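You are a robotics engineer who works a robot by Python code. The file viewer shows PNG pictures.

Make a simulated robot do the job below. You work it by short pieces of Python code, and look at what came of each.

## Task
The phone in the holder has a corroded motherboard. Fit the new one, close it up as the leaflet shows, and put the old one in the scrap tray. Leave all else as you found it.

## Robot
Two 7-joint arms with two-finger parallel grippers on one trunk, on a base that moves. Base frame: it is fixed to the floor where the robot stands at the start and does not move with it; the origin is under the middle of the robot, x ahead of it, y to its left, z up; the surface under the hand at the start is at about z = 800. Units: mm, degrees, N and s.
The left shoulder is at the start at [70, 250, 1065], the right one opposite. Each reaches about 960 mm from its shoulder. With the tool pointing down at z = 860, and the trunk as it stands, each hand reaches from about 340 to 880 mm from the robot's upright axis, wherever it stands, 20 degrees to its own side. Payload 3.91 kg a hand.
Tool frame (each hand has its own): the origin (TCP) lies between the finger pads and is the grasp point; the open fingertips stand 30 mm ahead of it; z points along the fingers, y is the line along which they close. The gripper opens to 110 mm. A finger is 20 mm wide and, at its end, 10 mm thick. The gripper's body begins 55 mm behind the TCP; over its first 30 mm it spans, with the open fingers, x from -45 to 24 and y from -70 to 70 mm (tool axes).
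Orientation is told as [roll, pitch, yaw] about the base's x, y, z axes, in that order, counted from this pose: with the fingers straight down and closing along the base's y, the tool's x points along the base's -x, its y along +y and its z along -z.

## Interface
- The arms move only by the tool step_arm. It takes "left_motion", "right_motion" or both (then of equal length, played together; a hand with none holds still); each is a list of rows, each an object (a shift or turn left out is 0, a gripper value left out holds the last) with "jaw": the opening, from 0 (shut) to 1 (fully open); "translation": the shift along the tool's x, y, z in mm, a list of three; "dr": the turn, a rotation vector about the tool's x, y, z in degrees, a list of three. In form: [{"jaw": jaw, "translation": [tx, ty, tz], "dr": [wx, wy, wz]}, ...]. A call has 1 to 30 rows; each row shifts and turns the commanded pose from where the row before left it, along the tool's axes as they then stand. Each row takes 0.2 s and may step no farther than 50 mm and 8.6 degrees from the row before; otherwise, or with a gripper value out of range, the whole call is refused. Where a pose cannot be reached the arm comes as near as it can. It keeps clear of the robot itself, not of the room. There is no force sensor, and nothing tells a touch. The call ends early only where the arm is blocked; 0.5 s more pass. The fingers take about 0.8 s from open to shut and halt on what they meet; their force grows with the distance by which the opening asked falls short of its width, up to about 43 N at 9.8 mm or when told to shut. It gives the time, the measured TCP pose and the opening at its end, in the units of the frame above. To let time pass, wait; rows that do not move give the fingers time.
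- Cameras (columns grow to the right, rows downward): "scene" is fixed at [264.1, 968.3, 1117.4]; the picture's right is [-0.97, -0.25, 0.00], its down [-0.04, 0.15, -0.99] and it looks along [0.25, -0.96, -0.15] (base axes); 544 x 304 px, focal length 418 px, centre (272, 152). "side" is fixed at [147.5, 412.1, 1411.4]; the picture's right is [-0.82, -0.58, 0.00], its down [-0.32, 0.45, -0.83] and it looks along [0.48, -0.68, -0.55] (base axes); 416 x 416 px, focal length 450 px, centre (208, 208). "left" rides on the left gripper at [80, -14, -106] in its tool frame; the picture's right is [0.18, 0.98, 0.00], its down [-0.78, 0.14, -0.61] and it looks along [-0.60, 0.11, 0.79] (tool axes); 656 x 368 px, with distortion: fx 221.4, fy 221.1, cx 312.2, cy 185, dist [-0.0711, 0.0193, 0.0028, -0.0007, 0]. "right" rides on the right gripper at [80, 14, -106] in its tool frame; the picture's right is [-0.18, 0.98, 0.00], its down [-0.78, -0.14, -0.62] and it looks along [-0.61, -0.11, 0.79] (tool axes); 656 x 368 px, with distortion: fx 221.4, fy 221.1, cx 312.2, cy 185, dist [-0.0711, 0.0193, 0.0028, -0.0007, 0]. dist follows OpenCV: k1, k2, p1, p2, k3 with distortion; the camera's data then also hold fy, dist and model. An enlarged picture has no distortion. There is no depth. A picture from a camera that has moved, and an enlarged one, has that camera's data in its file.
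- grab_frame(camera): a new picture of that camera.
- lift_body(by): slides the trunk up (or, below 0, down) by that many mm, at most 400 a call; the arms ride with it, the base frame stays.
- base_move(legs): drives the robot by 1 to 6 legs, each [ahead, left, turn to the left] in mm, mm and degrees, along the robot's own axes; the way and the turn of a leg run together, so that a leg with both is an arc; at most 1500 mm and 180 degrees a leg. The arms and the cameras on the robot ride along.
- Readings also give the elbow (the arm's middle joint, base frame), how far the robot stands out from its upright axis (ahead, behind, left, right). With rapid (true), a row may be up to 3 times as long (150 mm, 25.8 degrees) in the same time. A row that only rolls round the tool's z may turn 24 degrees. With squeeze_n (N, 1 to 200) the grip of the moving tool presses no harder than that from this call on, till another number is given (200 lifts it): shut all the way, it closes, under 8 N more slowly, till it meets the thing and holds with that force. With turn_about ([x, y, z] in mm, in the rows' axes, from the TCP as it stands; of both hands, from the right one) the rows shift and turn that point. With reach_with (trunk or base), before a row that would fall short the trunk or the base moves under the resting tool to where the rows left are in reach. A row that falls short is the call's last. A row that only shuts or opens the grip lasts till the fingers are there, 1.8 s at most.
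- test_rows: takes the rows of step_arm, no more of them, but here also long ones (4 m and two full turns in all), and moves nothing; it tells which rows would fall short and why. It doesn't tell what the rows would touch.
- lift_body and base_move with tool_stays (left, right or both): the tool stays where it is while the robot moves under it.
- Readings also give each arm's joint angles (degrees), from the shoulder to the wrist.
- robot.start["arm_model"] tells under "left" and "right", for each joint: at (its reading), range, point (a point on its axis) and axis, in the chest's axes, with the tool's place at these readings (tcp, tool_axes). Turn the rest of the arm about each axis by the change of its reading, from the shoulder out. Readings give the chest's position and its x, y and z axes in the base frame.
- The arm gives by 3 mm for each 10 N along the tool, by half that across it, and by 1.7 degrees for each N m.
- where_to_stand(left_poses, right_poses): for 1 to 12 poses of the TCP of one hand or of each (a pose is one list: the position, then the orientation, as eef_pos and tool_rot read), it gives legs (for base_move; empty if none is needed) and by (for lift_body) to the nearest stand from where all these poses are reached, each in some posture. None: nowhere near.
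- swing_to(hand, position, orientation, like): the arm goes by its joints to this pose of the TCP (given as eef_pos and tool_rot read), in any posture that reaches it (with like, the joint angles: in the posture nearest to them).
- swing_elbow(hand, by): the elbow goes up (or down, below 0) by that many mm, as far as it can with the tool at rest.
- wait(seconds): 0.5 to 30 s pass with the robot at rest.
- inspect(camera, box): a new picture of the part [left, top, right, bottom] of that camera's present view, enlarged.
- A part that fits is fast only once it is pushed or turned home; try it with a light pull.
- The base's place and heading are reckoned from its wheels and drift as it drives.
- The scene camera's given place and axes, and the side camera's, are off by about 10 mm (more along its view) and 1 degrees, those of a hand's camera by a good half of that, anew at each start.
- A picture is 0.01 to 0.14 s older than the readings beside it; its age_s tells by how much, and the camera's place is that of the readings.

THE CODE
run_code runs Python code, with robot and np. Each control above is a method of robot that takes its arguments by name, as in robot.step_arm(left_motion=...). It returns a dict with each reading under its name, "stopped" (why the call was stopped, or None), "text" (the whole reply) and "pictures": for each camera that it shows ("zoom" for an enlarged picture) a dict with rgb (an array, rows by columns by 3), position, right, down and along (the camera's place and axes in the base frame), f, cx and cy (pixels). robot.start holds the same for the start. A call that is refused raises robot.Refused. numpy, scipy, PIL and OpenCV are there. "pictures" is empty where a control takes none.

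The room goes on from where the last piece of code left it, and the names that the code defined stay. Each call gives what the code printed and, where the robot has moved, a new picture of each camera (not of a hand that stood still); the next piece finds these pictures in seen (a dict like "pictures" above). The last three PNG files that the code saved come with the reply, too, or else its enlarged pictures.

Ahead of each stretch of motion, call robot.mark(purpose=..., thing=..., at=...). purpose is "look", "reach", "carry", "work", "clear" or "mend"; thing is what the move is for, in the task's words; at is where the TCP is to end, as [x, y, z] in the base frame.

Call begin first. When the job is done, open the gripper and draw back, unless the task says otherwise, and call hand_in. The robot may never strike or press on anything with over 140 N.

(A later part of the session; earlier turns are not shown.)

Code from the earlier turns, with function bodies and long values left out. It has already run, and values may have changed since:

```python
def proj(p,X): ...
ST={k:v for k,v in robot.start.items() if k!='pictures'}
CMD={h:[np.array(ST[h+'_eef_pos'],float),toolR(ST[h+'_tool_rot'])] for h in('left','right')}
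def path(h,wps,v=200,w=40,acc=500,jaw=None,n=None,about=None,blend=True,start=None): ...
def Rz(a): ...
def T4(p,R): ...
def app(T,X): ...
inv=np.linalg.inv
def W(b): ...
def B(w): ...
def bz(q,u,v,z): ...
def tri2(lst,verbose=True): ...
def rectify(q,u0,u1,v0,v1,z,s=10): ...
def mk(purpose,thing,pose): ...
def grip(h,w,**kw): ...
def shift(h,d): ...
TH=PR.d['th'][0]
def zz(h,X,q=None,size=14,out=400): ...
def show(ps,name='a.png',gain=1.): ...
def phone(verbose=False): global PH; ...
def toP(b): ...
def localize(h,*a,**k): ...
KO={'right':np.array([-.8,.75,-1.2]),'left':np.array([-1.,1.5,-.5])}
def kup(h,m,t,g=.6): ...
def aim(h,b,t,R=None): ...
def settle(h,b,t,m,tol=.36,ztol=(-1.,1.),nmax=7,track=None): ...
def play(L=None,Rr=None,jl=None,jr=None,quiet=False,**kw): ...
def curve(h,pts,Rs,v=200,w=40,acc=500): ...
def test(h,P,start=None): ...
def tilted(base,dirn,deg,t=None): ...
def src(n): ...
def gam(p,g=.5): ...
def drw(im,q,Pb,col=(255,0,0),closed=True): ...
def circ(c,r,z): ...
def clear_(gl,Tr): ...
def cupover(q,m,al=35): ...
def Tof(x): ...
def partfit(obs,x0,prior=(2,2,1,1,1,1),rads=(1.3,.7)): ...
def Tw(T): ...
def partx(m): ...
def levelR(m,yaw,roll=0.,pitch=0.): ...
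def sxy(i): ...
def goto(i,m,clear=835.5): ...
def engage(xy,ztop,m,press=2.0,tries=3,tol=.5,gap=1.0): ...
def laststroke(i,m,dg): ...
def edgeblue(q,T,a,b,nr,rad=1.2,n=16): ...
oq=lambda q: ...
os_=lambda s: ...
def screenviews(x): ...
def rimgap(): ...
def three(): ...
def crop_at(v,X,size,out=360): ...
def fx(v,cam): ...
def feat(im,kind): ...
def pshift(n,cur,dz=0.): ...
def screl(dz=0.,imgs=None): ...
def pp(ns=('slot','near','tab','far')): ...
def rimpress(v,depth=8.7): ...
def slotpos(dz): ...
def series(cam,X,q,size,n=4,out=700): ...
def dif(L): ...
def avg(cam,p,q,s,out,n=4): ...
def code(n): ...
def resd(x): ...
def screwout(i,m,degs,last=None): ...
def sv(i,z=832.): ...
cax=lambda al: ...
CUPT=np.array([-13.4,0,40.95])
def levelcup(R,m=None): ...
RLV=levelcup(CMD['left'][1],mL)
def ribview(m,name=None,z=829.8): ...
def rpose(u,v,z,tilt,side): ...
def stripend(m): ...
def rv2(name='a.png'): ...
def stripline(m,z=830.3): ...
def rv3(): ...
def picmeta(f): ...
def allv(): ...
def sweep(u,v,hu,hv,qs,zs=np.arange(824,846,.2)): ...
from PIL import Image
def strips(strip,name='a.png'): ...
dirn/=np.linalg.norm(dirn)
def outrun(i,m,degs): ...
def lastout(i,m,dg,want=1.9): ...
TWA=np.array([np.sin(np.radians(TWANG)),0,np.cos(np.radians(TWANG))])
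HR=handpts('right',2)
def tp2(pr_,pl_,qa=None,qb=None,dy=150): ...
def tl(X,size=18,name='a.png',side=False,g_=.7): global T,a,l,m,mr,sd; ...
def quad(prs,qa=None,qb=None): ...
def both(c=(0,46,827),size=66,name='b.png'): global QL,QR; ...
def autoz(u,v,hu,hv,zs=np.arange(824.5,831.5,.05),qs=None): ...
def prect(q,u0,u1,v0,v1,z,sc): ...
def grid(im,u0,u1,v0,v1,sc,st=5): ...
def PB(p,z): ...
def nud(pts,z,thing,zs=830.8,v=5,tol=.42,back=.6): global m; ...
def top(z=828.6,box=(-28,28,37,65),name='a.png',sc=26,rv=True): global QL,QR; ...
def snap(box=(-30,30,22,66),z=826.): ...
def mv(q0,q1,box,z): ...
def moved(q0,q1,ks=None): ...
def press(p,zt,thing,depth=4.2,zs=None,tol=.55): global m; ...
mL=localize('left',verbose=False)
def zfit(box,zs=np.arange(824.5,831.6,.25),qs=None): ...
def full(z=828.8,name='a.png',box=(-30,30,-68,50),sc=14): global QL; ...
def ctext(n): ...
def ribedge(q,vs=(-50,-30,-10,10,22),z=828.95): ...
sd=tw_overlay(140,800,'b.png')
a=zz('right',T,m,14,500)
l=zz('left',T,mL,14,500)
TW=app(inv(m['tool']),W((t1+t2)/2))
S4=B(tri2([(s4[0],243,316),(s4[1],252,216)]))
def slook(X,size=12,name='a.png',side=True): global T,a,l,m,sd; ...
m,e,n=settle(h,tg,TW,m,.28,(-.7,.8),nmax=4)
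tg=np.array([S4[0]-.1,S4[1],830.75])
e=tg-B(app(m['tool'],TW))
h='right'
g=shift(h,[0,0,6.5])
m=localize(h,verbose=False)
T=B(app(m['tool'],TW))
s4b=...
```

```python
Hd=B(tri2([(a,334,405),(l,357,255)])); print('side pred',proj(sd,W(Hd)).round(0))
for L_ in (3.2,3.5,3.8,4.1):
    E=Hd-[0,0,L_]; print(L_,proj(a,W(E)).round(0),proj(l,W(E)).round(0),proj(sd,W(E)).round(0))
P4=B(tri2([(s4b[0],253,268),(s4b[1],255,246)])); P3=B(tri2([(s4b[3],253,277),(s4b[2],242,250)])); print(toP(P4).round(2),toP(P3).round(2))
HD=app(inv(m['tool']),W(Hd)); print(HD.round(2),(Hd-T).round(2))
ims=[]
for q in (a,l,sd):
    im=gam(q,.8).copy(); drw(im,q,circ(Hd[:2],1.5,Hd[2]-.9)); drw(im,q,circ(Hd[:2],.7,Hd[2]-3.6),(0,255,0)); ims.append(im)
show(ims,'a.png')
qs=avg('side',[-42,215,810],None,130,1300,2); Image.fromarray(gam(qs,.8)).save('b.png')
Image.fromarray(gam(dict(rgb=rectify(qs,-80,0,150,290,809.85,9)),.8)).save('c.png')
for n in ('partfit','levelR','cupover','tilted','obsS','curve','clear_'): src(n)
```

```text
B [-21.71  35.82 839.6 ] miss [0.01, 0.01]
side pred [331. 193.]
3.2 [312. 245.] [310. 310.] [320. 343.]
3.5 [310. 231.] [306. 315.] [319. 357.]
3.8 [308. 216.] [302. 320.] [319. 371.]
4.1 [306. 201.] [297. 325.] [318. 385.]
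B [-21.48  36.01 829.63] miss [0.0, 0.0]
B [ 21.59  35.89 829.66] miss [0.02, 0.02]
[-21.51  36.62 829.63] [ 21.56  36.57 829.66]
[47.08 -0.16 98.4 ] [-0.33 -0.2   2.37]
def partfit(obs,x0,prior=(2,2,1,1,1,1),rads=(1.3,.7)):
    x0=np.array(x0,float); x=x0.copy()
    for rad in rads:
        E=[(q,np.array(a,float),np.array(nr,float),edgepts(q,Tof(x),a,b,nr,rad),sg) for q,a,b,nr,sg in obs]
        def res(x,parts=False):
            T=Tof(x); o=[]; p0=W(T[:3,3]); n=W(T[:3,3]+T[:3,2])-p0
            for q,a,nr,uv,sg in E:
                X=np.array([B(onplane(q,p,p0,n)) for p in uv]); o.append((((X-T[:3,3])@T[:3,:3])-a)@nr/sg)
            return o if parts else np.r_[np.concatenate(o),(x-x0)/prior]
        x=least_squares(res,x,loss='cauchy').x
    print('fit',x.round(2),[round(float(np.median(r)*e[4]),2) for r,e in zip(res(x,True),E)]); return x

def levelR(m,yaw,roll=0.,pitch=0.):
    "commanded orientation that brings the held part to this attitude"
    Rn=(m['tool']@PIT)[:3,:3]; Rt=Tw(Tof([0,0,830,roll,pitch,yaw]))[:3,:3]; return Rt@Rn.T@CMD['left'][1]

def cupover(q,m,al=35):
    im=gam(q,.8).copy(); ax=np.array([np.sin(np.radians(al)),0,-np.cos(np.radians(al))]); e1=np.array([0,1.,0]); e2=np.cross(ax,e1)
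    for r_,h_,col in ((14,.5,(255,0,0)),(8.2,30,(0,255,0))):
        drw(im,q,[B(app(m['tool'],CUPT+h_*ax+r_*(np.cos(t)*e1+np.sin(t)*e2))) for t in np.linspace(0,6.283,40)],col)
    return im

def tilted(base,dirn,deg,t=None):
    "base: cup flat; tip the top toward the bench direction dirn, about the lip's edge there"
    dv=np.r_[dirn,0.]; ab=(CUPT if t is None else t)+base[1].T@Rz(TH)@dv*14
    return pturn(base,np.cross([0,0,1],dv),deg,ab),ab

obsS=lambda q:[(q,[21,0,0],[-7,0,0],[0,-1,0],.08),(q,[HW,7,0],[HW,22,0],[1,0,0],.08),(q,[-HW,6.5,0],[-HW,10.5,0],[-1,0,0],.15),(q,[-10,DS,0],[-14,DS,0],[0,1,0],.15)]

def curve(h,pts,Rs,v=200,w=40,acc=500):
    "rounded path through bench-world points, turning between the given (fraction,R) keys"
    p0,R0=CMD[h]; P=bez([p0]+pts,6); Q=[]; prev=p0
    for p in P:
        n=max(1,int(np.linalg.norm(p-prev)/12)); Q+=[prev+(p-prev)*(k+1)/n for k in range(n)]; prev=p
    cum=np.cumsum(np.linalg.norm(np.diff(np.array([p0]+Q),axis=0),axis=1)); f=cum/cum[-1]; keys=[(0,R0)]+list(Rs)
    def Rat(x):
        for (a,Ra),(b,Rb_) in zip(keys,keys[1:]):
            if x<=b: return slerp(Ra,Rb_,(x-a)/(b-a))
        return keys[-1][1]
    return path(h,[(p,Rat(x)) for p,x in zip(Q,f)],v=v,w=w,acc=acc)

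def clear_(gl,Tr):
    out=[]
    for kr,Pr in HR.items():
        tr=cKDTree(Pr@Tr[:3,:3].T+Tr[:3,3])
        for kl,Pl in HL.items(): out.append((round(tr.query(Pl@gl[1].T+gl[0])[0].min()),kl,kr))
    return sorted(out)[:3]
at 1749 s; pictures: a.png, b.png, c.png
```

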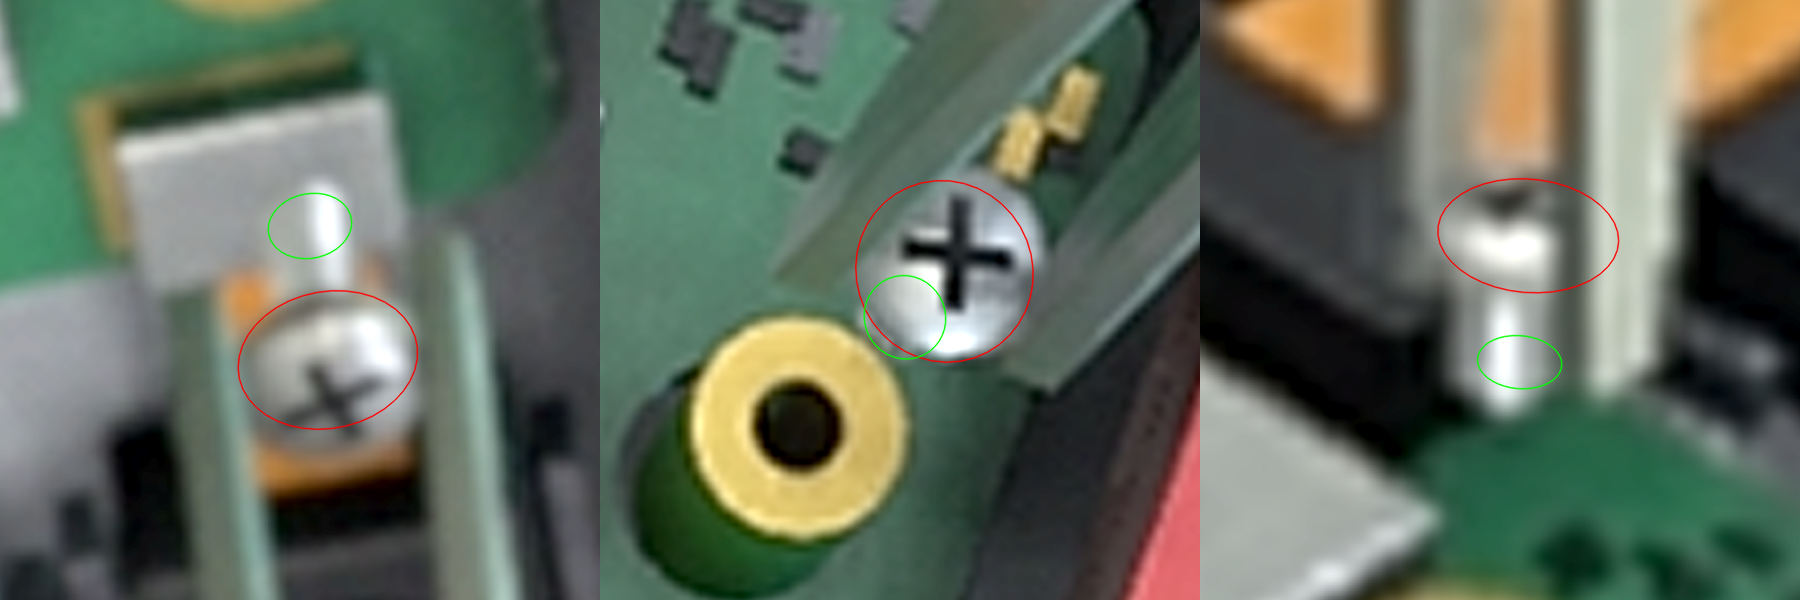

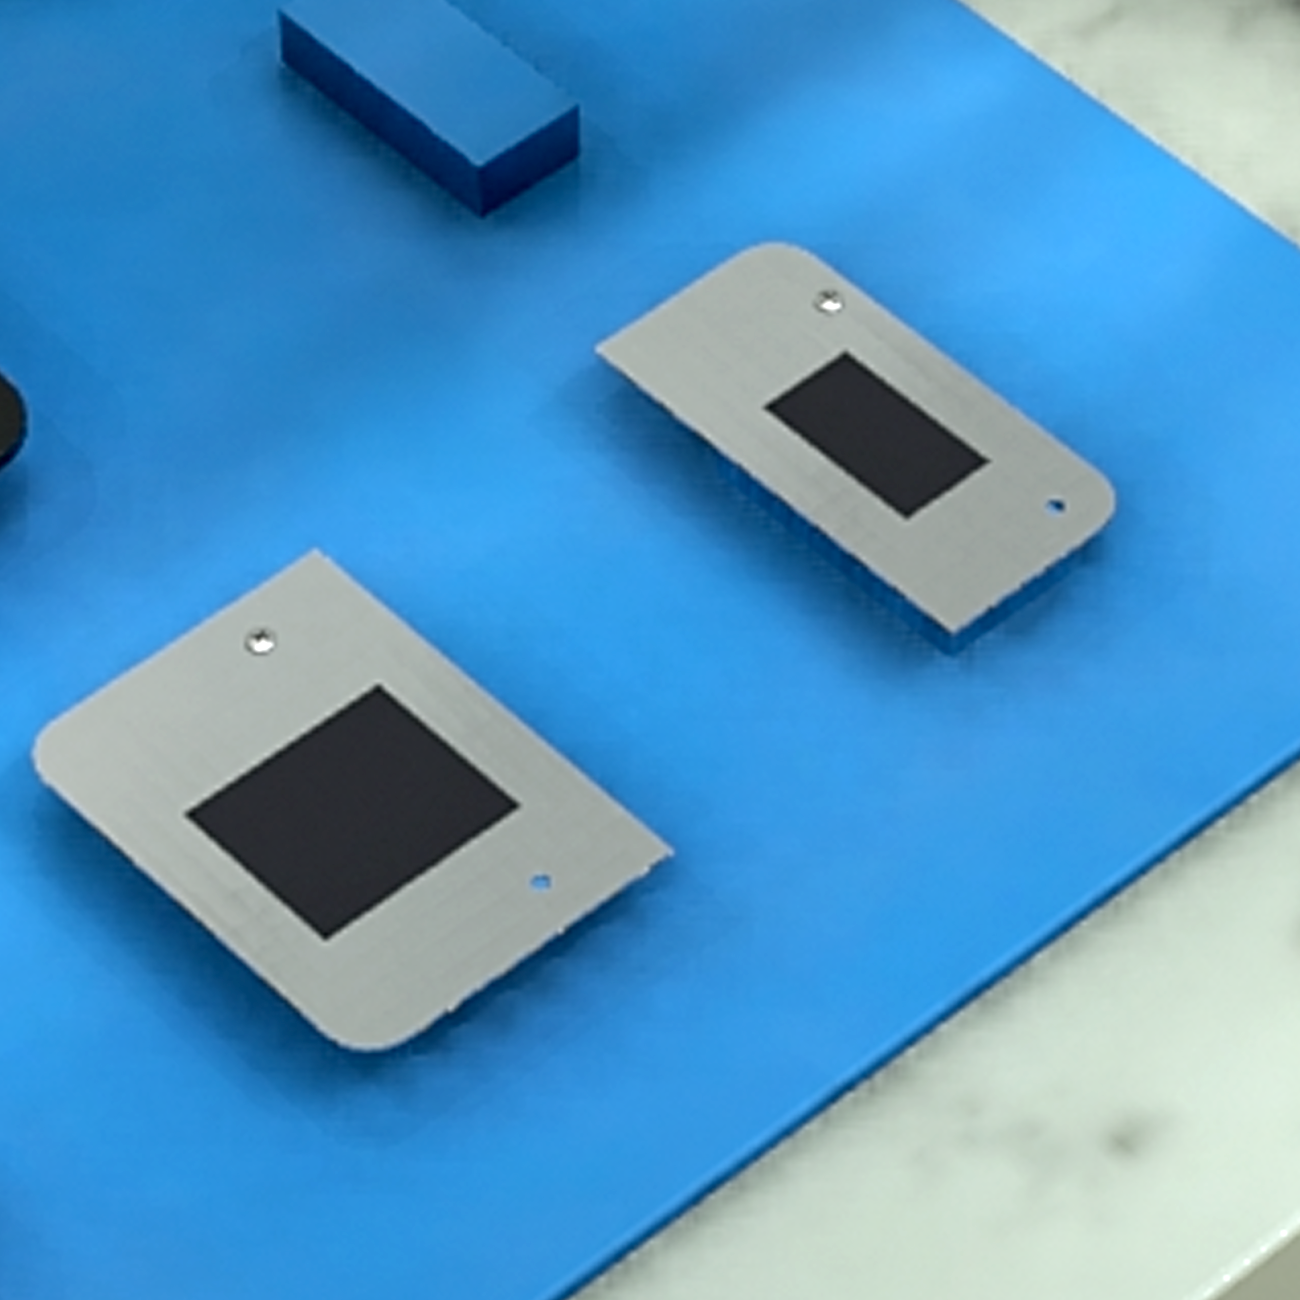

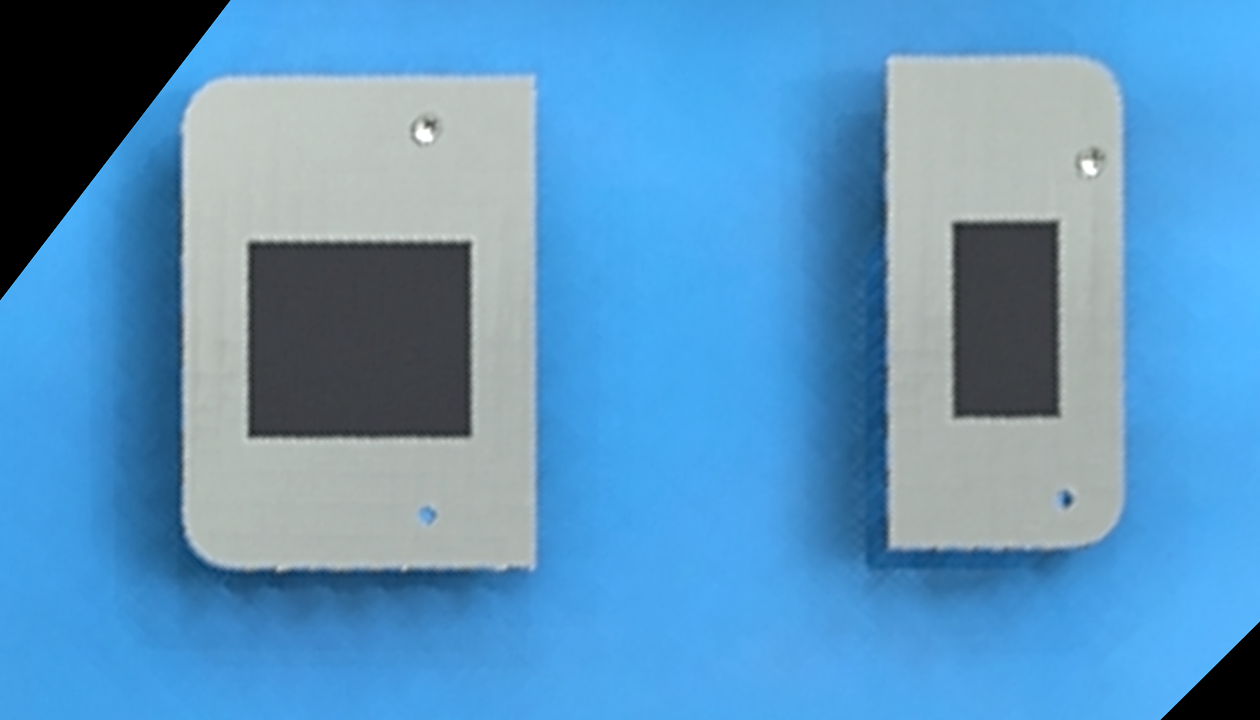

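```python
SE=app(inv(m['tool']),W(Hd+[.05,0,-3.9])); HR['tw']=np.array([TW-k*TWA for k in range(0,118,2)])
POST={3:toP(P3)[:2],4:toP(P4)[:2]}
kup('right',m,TW,.6); gR=aim('right',[-46,-30,843],TW)
KO['left']=np.array([1.5,2.8,.2]); gp=aim('left',[3,43,829.85-7.5],CUPT,RLV); dn=(Rz(-TH)@RLV[:,1])[:2]; print(dn,dirn)
gt,ab=tilted(gp,dirn,20); print(clear_(gp,T4(*gR)),clear_(gt,T4(*gR)))
gL=aim('left',[-32.75,249,815.5],CUPT,RLV)
PL=curve('left',[shift('left',[0,0,14])[0],aim('left',[-15,130,850],CUPT,RLV)[0],aim('left',[-32.75,249,842],CUPT,RLV)[0],gL[0]],[(1,RLV)],v=120,acc=200)
PR_=curve('right',[shift('right',[-8,-3,5])[0],gR[0]],[(1,CMD['right'][1])],v=45,acc=80)
print(len(PL),len(PR_),[B(p+R@CUPT).round(0).tolist() for p,R in PL])
if test('left',PL) and test('right',PR_) and clear_(gt,T4(*gR))[0][0]>12:
    mk('mend','big shield',gL); play(PL,PR_,quiet=True); mL=localize('left'); m=localize('right',verbose=False); print(B(app(mL['tool'],CUPT)).round(2))
    q=zz('left',[-34,247,812],mL,75,800); T=B(app(m['tool'],TW)); show([cupover(q,mL),gam(zz('right',T,m,12,800),.8)])
```

```text
[-0.98169507 -0.1904462 ] [-0.98151886 -0.19136543]
[(61, 'fing', 'tw'), (82, 'cam', 'body'), (85, 'body', 'fing')] [(56, 'fing', 'tw'), (64, 'cam', 'tw'), (71, 'cam', 'fing')]
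12 12 [[-13.0, 76.0, 833.0], [-14.0, 79.0, 843.0], [-15.0, 97.0, 846.0], [-16.0, 120.0, 848.0], [-19.0, 143.0, 849.0], [-22.0, 166.0, 847.0], [-26.0, 189.0, 846.0], [-29.0, 212.0, 844.0], [-32.0, 234.0, 842.0], [-34.0, 246.0, 830.0], [-34.0, 246.0, 819.0], [-34.0, 246.0, 815.0]]
every row is in reach
every row is in reach
left loc n 12 0 8 med 0.04 None 0.12 sd 0.07 B [-37.31 264.4  855.9 ] -cmd [-0.13  3.57  0.17] [-0.01  0.21  0.33]
[-34.42 249.78 815.47]
at 1752 s; pictures: scene, right, left, side, a.png
```

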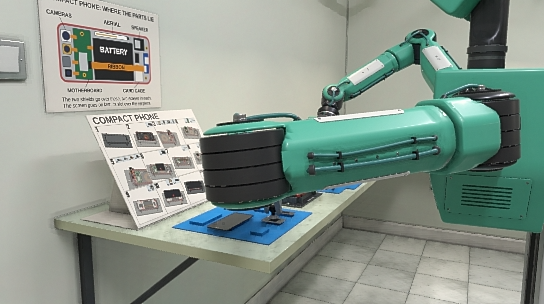

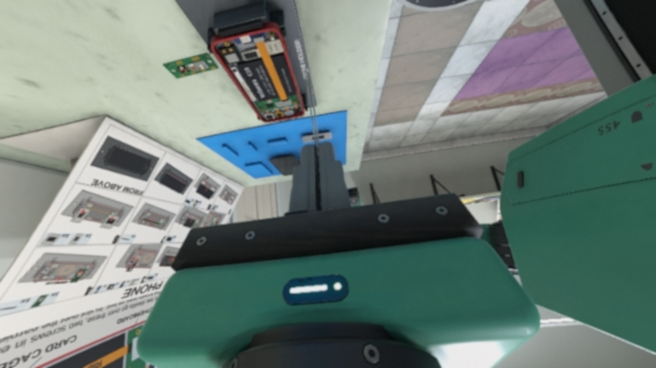

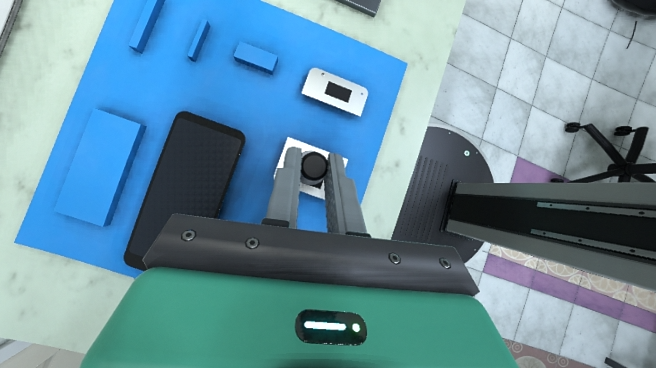

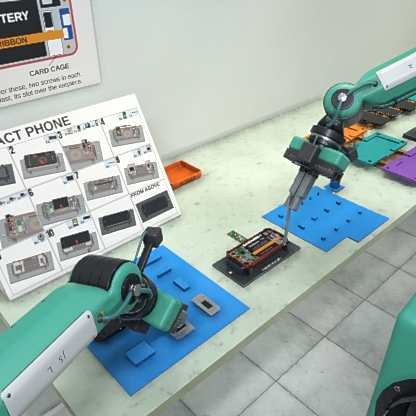

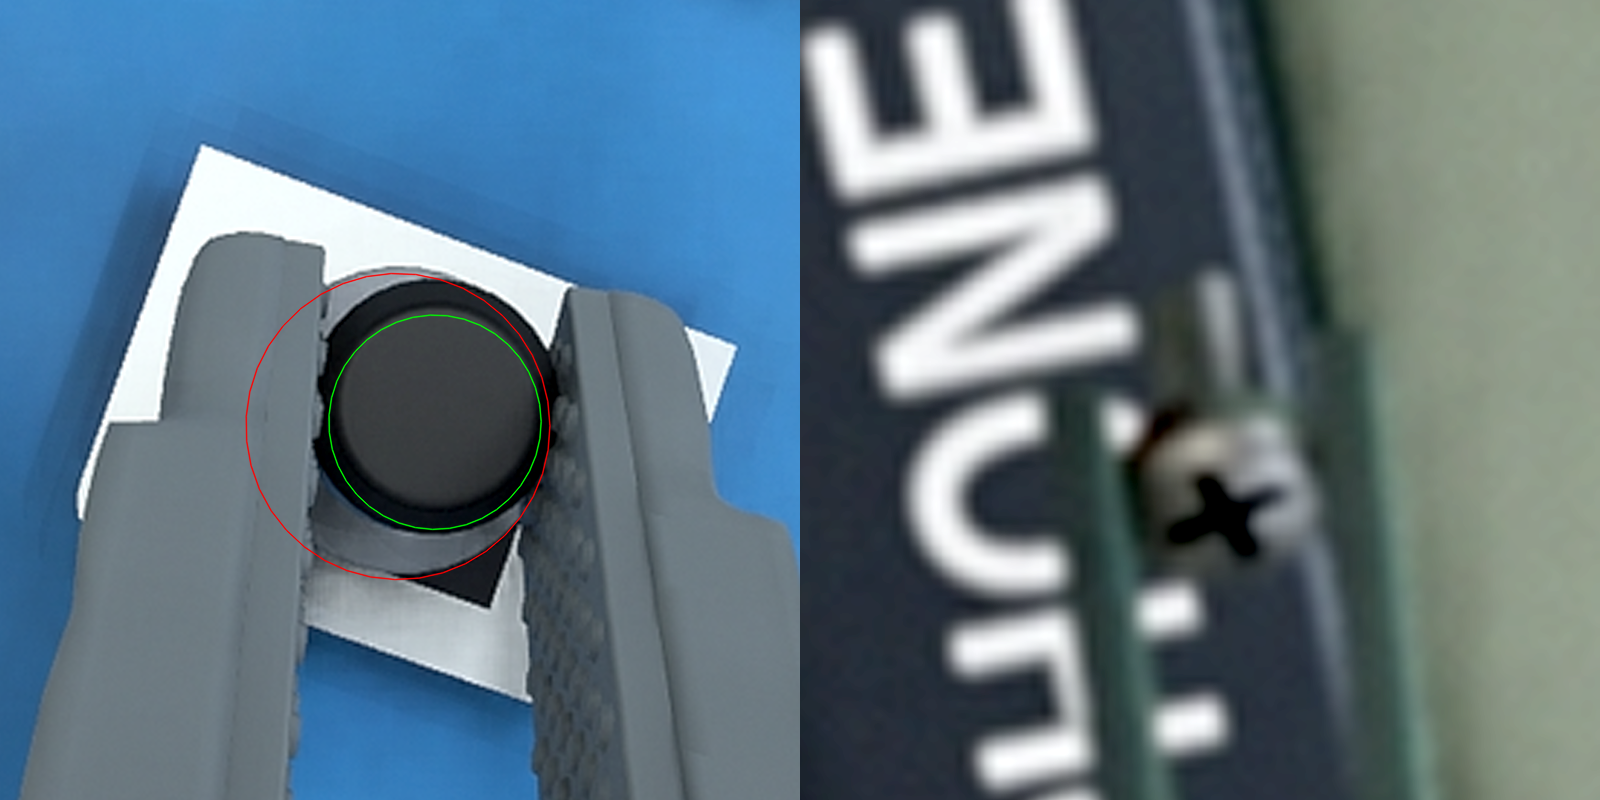

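```python
h='left'; kup(h,mL,CUPT,.85); xy=[-33,249.6]
g0=aim(h,[*xy,812.3],CUPT); P=[g0]+path(h,[aim(h,[*xy,809.85-5.7],CUPT)],v=14,start=g0)
mk('mend','big shield',P[-1]); play(P+[P[-1]],quiet=True); mL=localize(h,verbose=False); print(B(app(mL['tool'],CUPT)).round(2))
g=shift(h,[0,0,26]); play(path(h,[g],v=28,acc=60),quiet=True)
mL=localize(h); cb=B(app(mL['tool'],CUPT)); print(cb.round(2))
q=zz(h,cb+[-3,0,0],mL,75,900); s=avg('side',cb+[-3,0,0],None,75,900,2); sc=avg('scene',cb+[-3,0,0],None,75,900,2)
show([gam(q,1.),gam(s,.9)],'a.png'); Image.fromarray(gam(sc,.9)).save('b.png')
```

```text
[-32.95 249.23 809.77]
left loc n 10 0 6 med 0.04 None 0.09 sd 0.07 B [-36.55 263.78 870.12] -cmd [-0.59  3.08 -0.31] [-0.    0.23  0.36]
[-33.67 249.17 829.69]
at 1755 s; pictures: scene, left, side, a.png, b.png
```

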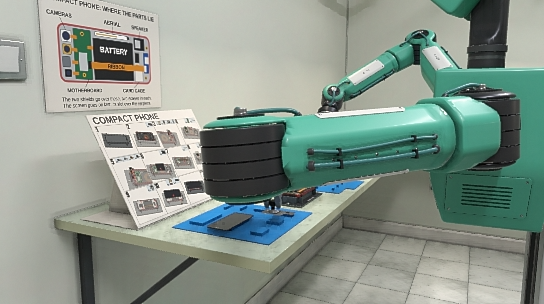

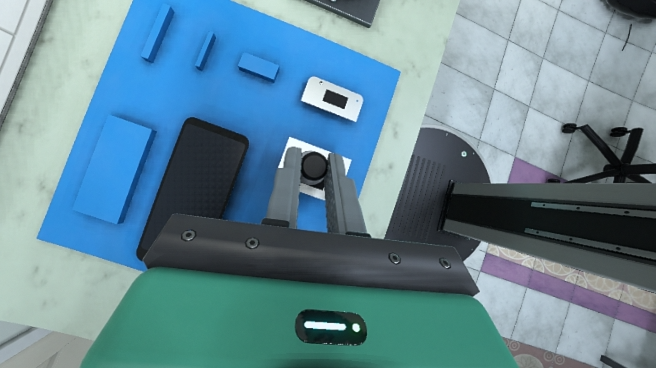

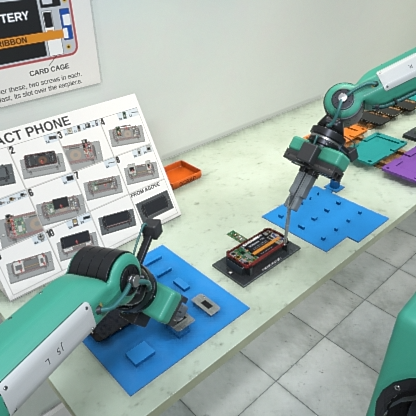

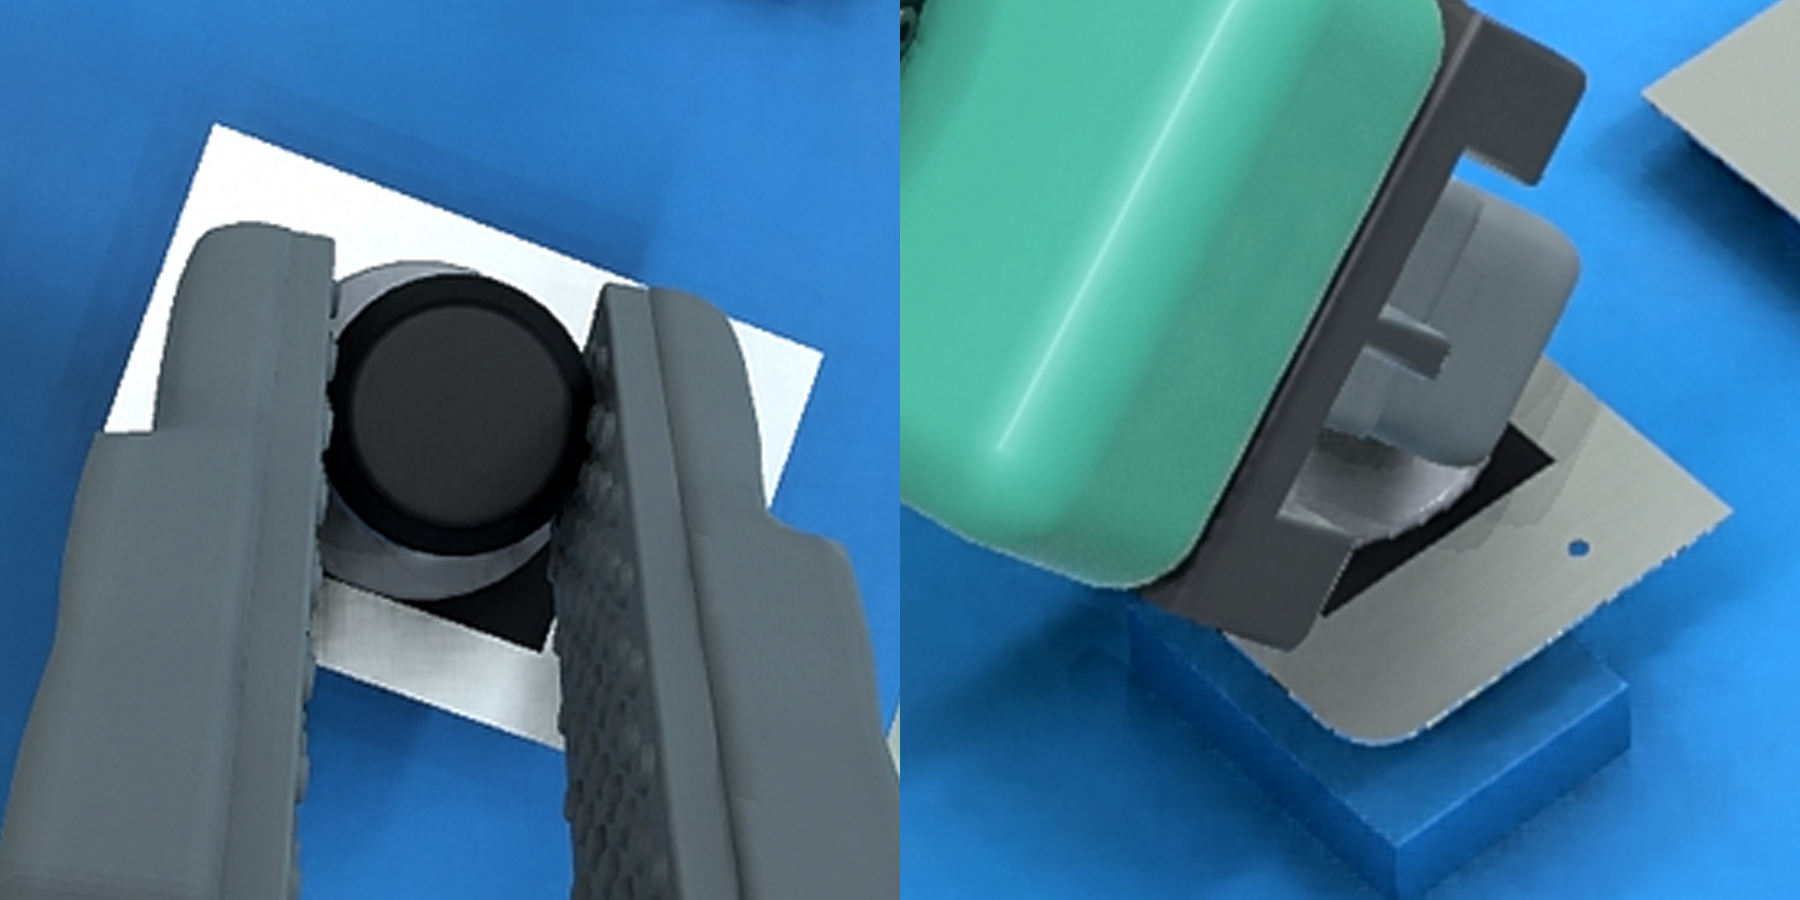

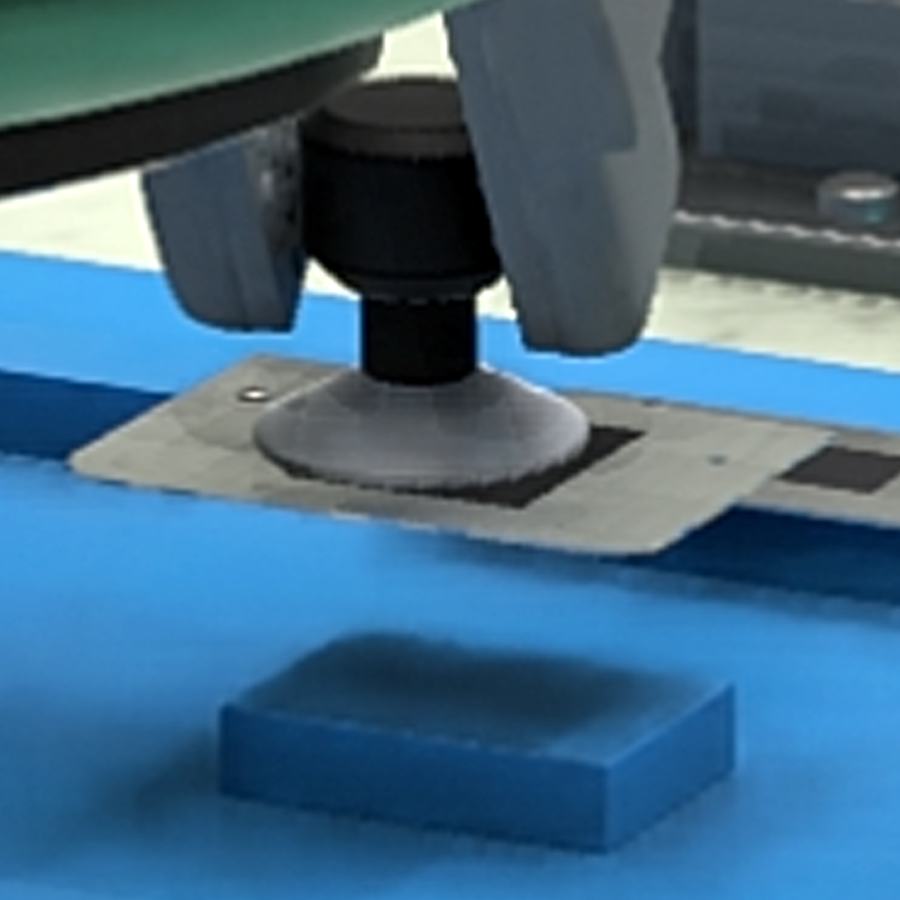

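```python
h='left'; EB=-11.9; EF=27.15
oBL=lambda q:[(q,[25,EB,0],[-8,EB,0],[0,-1,0],.08),(q,[-20,EB,0],[-26,EB,0],[0,-1,0],.08),(q,[27.28,-11,0],[27.28,14,0],[1,0,0],.08),(q,[-27.28,-11,0],[-27.28,0,0],[-1,0,0],.08),(q,[1,EF,0],[-17,EF,0],[0,1,0],.25)]
oBS=lambda q:[(q,[-7,EB,0],[-26,EB,0],[0,-1,0],.25),(q,[-27.28,-11,0],[-27.28,20,0],[-1,0,0],.3)]
x=partfit(oBL(q)+oBS(s),[-36.4,242.4,829.7,0,0,0],prior=(2,2,.6,.4,.4,1))
PIT=inv(mL['tool'])@Tw(Tof(x)); SHT=PIT[:3,3].copy(); print(SHT.round(2))
phone(True); p3=PB(POST[3],829.85); p4=PB(POST[4],829.85); mid=(p3+p4)/2; yb=np.degrees(np.arctan2(p3[1]-p4[1],p3[0]-p4[0])); print(mid.round(2),yb)
KO[h]=np.array([1.2,2.8,.2]); R1=levelR(mL,yb); g=aim(h,[mid[0],mid[1],836],SHT,R1)
P=curve(h,[aim(h,[-36,236,850],SHT,R1)[0],aim(h,[-4,90,852],SHT,R1)[0],aim(h,[mid[0],mid[1]+1,848],SHT,R1)[0],g[0]],[(.6,R1),(1,R1)],v=110,acc=180)
print([B(p+R@SHT).round(0).tolist() for p,R in P])
if test(h,P):
    mk('mend','big shield',aim(h,mid,SHT,R1)); play(P,quiet=True); mL=localize(h); m=localize('right'); x=partx(mL); print(x.round(2))
    q=zz(h,[0,40,832],mL,80,900); qr=avg('right',[0,38,833],m,70,900,2); show([gam(q,1.1),gam(qr,.8)],'a.png')
```

```text
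fit [-36.62 242.51 829.94  -1.31  -0.16   0.11] [-0.0, 0.01, 0.0, 0.0, 0.04, 0.02, 0.05]
[-8.58  4.21 44.45]
 phone [ 0.08 -0.53 -0.1 ] [('of', 28, np.float64(-0.02)), ('or', 26, np.float64(0.02)), ('in', 24, np.float64(0.06)), ('il', 20, np.float64(-0.03))]
[  0.17  36.07 829.85] -0.16589223809025205
[[-36.0, 238.0, 833.0], [-37.0, 235.0, 843.0], [-34.0, 221.0, 850.0], [-30.0, 200.0, 851.0], [-25.0, 180.0, 851.0], [-21.0, 159.0, 851.0], [-16.0, 138.0, 851.0], [-12.0, 118.0, 851.0], [-8.0, 97.0, 851.0], [-5.0, 76.0, 851.0], [-3.0, 55.0, 849.0], [-1.0, 38.0, 848.0], [-1.0, 34.0, 839.0], [-1.0, 33.0, 836.0]]
every row is in reach
left loc n 10 4 48 med 0.04 0.15 0.09 sd 0.07 B [  1.74  56.73 875.95] -cmd [ 2.52  3.1  -0.48] [ 0.05 -0.1   0.4 ]
right loc n 9 3 58 med 0.1 0.09 0.1 sd 0.08 B [-45.3  -53.46 952.34] -cmd [ 1.18 -0.65  0.57] [-0.2   0.14  0.14]
[  1.71  36.41 835.28   0.04  -0.34  -0.15]
at 1759 s; pictures: scene, left, side, a.png
```

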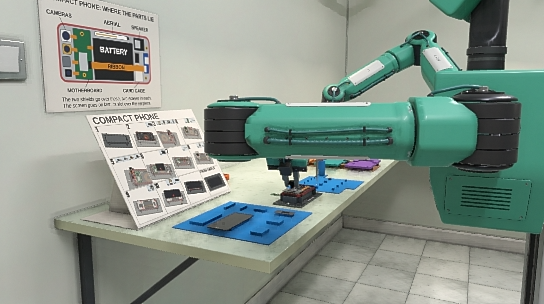

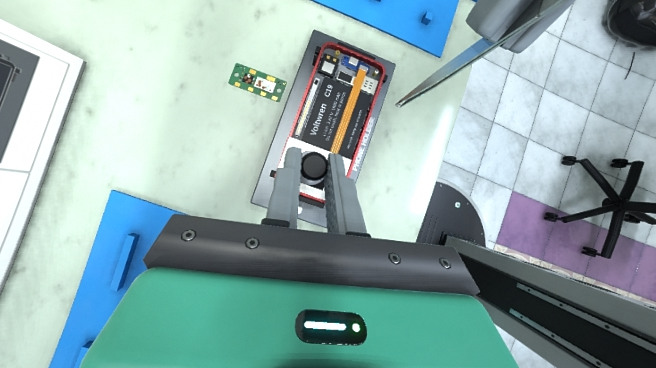

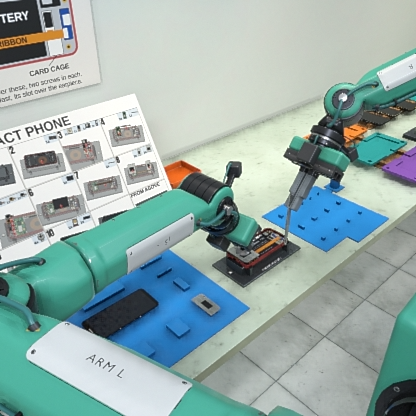

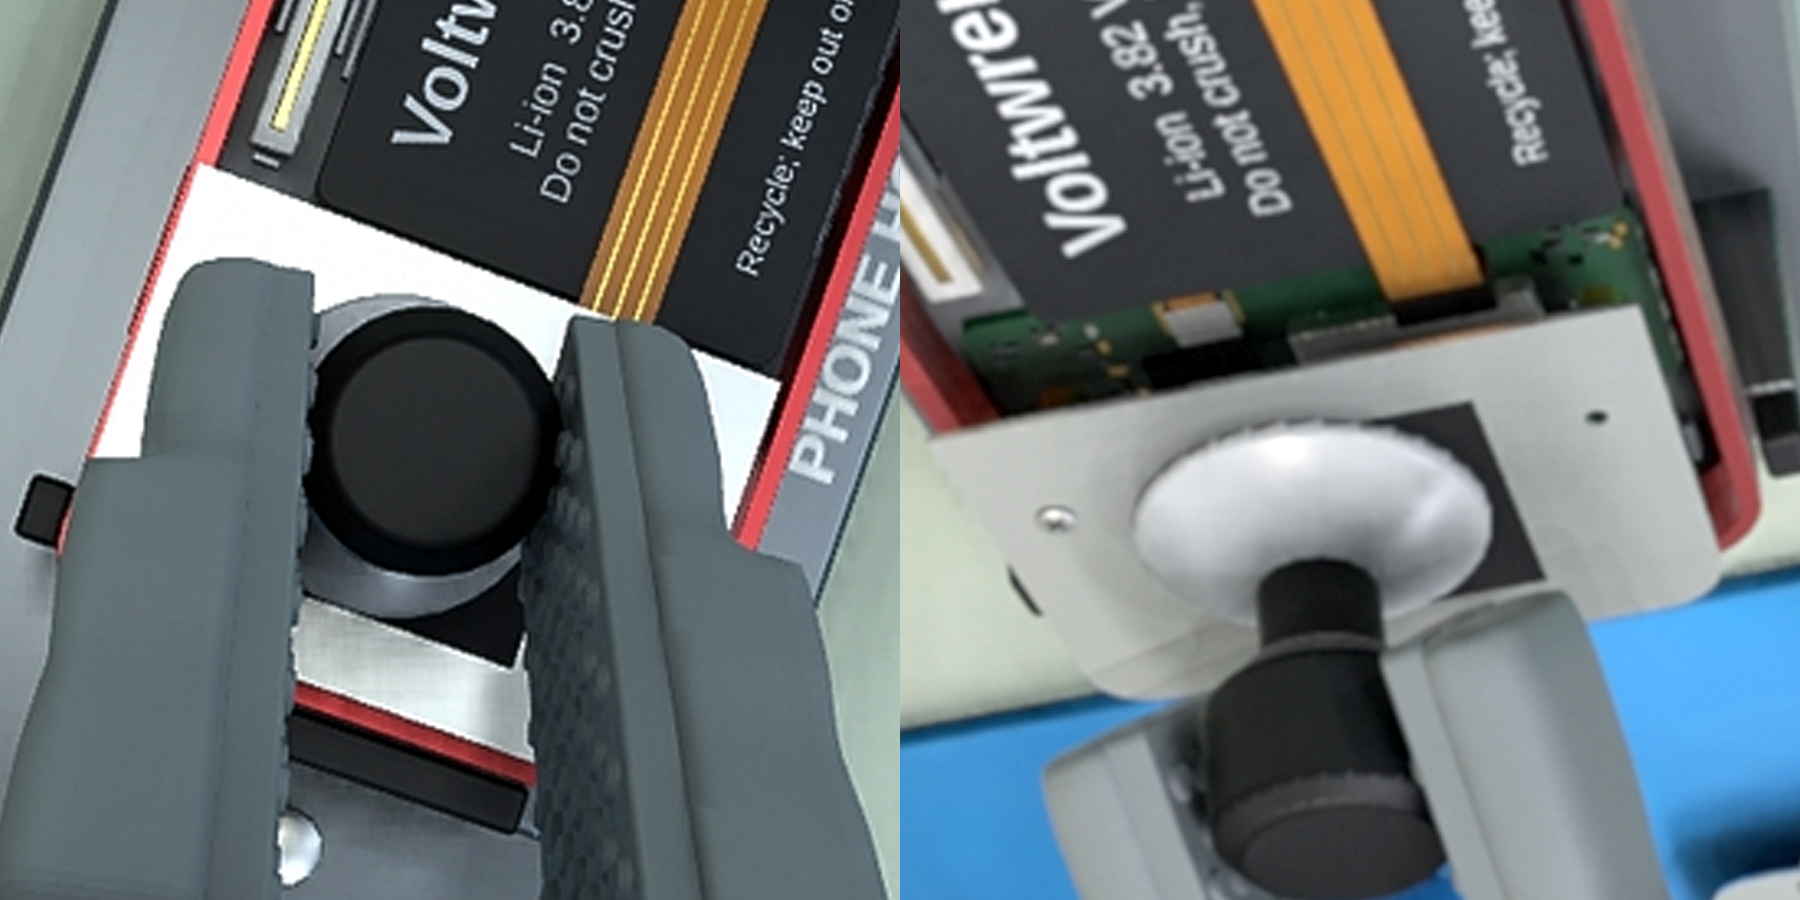

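```python
h='left'
oBR=lambda q:[(q,[14,EB,0],[-26,EB,0],[0,-1,0],.12),(q,[-27.28,-11,0],[-27.28,18,0],[-1,0,0],.12),(q,[27.28,-2,0],[27.28,18,0],[1,0,0],.3),(q,[-15,EF,0],[-21,EF,0],[0,1,0],.3)]
x=partfit(oBL(q)+oBR(qr),partx(mL),prior=(2,2,1,1,.6,1))
print('hole',bz(qr,696,417,x[2]).round(2),'screw',bz(qr,156,524,x[2]+.95).round(2),'model',app(Tof(x),np.array([-21.5,0,0])).round(2),app(Tof(x),np.array([21.5,0,0])).round(2))
PIT=inv(mL['tool'])@Tw(Tof(x)); SHT=PIT[:3,3].copy()
kup(h,mL,SHT,.85); R1=levelR(mL,yb); tg=np.array([mid[0],mid[1],833.2])
play([aim(h,tg,SHT,R1)],quiet=True); mL=localize(h,verbose=False); print(partx(mL).round(2))
def shl(c=(0,38,831),sz=72):
    global q,qr
    q=zz('left',c,mL,80,900); qr=avg('right',c,m,sz,900,2); show([gam(q,1.1),gam(qr,.8)],'a.png')
shl(); x=partfit(oBL(q)+oBR(qr),partx(mL),prior=(2,2,1,.4,.4,1))
```

```text
fit [  1.69  36.32 835.22   1.57  -0.13  -0.22] [-0.01, 0.02, 0.06, 0.02, 0.1, 0.02, 0.02, 0.05, -0.0]
hole [-19.75  36.45 835.24] screw [ 23.17  35.71 836.19] model [-19.81  36.41 835.17] [ 23.19  36.24 835.26]
[  0.49  36.79 833.74   0.13   0.09  -0.22]
fit [  0.5   36.75 833.68   0.29   0.07  -0.21] [0.0, 0.01, 0.04, 0.01, 0.14, 0.01, 0.12, 0.15, -0.01]
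at 1760 s; pictures: scene, side, a.png
```

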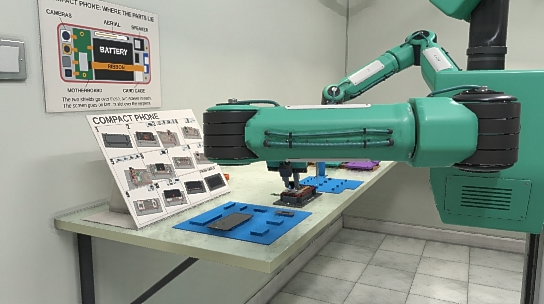

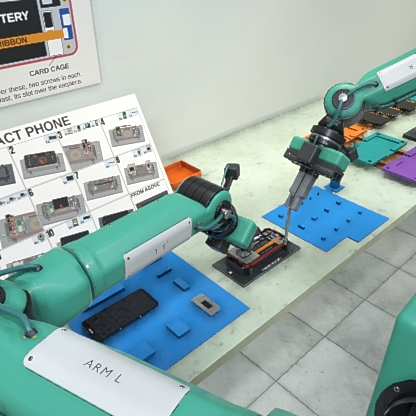

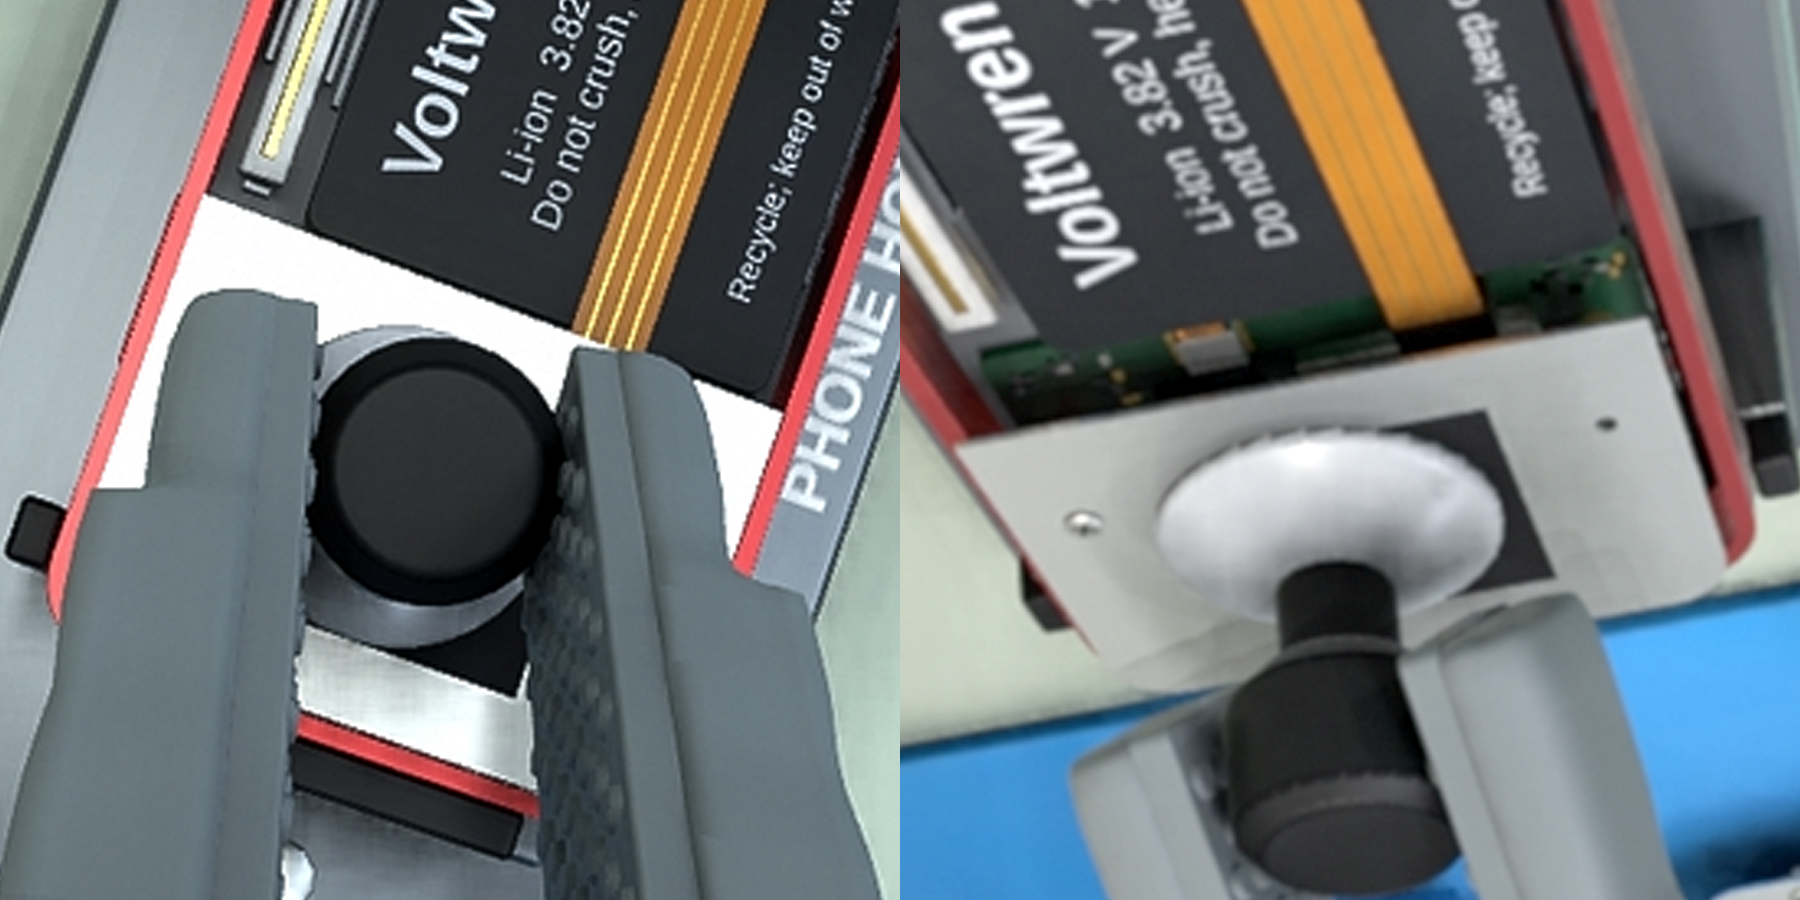

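```python
h='left'; PIT=inv(mL['tool'])@Tw(Tof(x)); SHT=PIT[:3,3].copy()
tg=np.array([mid[0],mid[1],831.7])
for k in range(4):
    kup(h,mL,SHT,.6); play([aim(h,tg,SHT)],quiet=True); mL=localize(h,verbose=False); x=partx(mL); print(x.round(2))
    if np.abs(x[:2]-tg[:2]).max()<.28: break
shl(); x=partfit(oBL(q)+oBR(qr),partx(mL),prior=(2,2,1,.4,.4,1))
def scz(i,x=None,sz=9):
    X=PB(POST[i],831.3); k=avg('right',X,m,sz,500,3); im=gam(k,1.).copy(); drw(im,k,circ(X[:2],1.45,831.4)); drw(im,k,circ(X[:2],.95,829.85),(0,255,0)); return im
show([scz(3),scz(4)],'b.png')
```

```text
[  0.45  35.58 831.37   0.36   0.09  -0.2 ]
[  0.24  35.59 831.05   0.32   0.04  -0.2 ]
[ -0.5   36.13 831.81   0.33   0.11  -0.2 ]
[ -0.46  36.14 831.85   0.34   0.14  -0.21]
fit [ -0.47  36.19 831.99   0.48   0.3   -0.21] [0.01, 0.0, 0.05, 0.03, 0.15, 0.02, 0.02, -0.0, 0.02]
at 1761 s; pictures: scene, side, a.png, b.png
```

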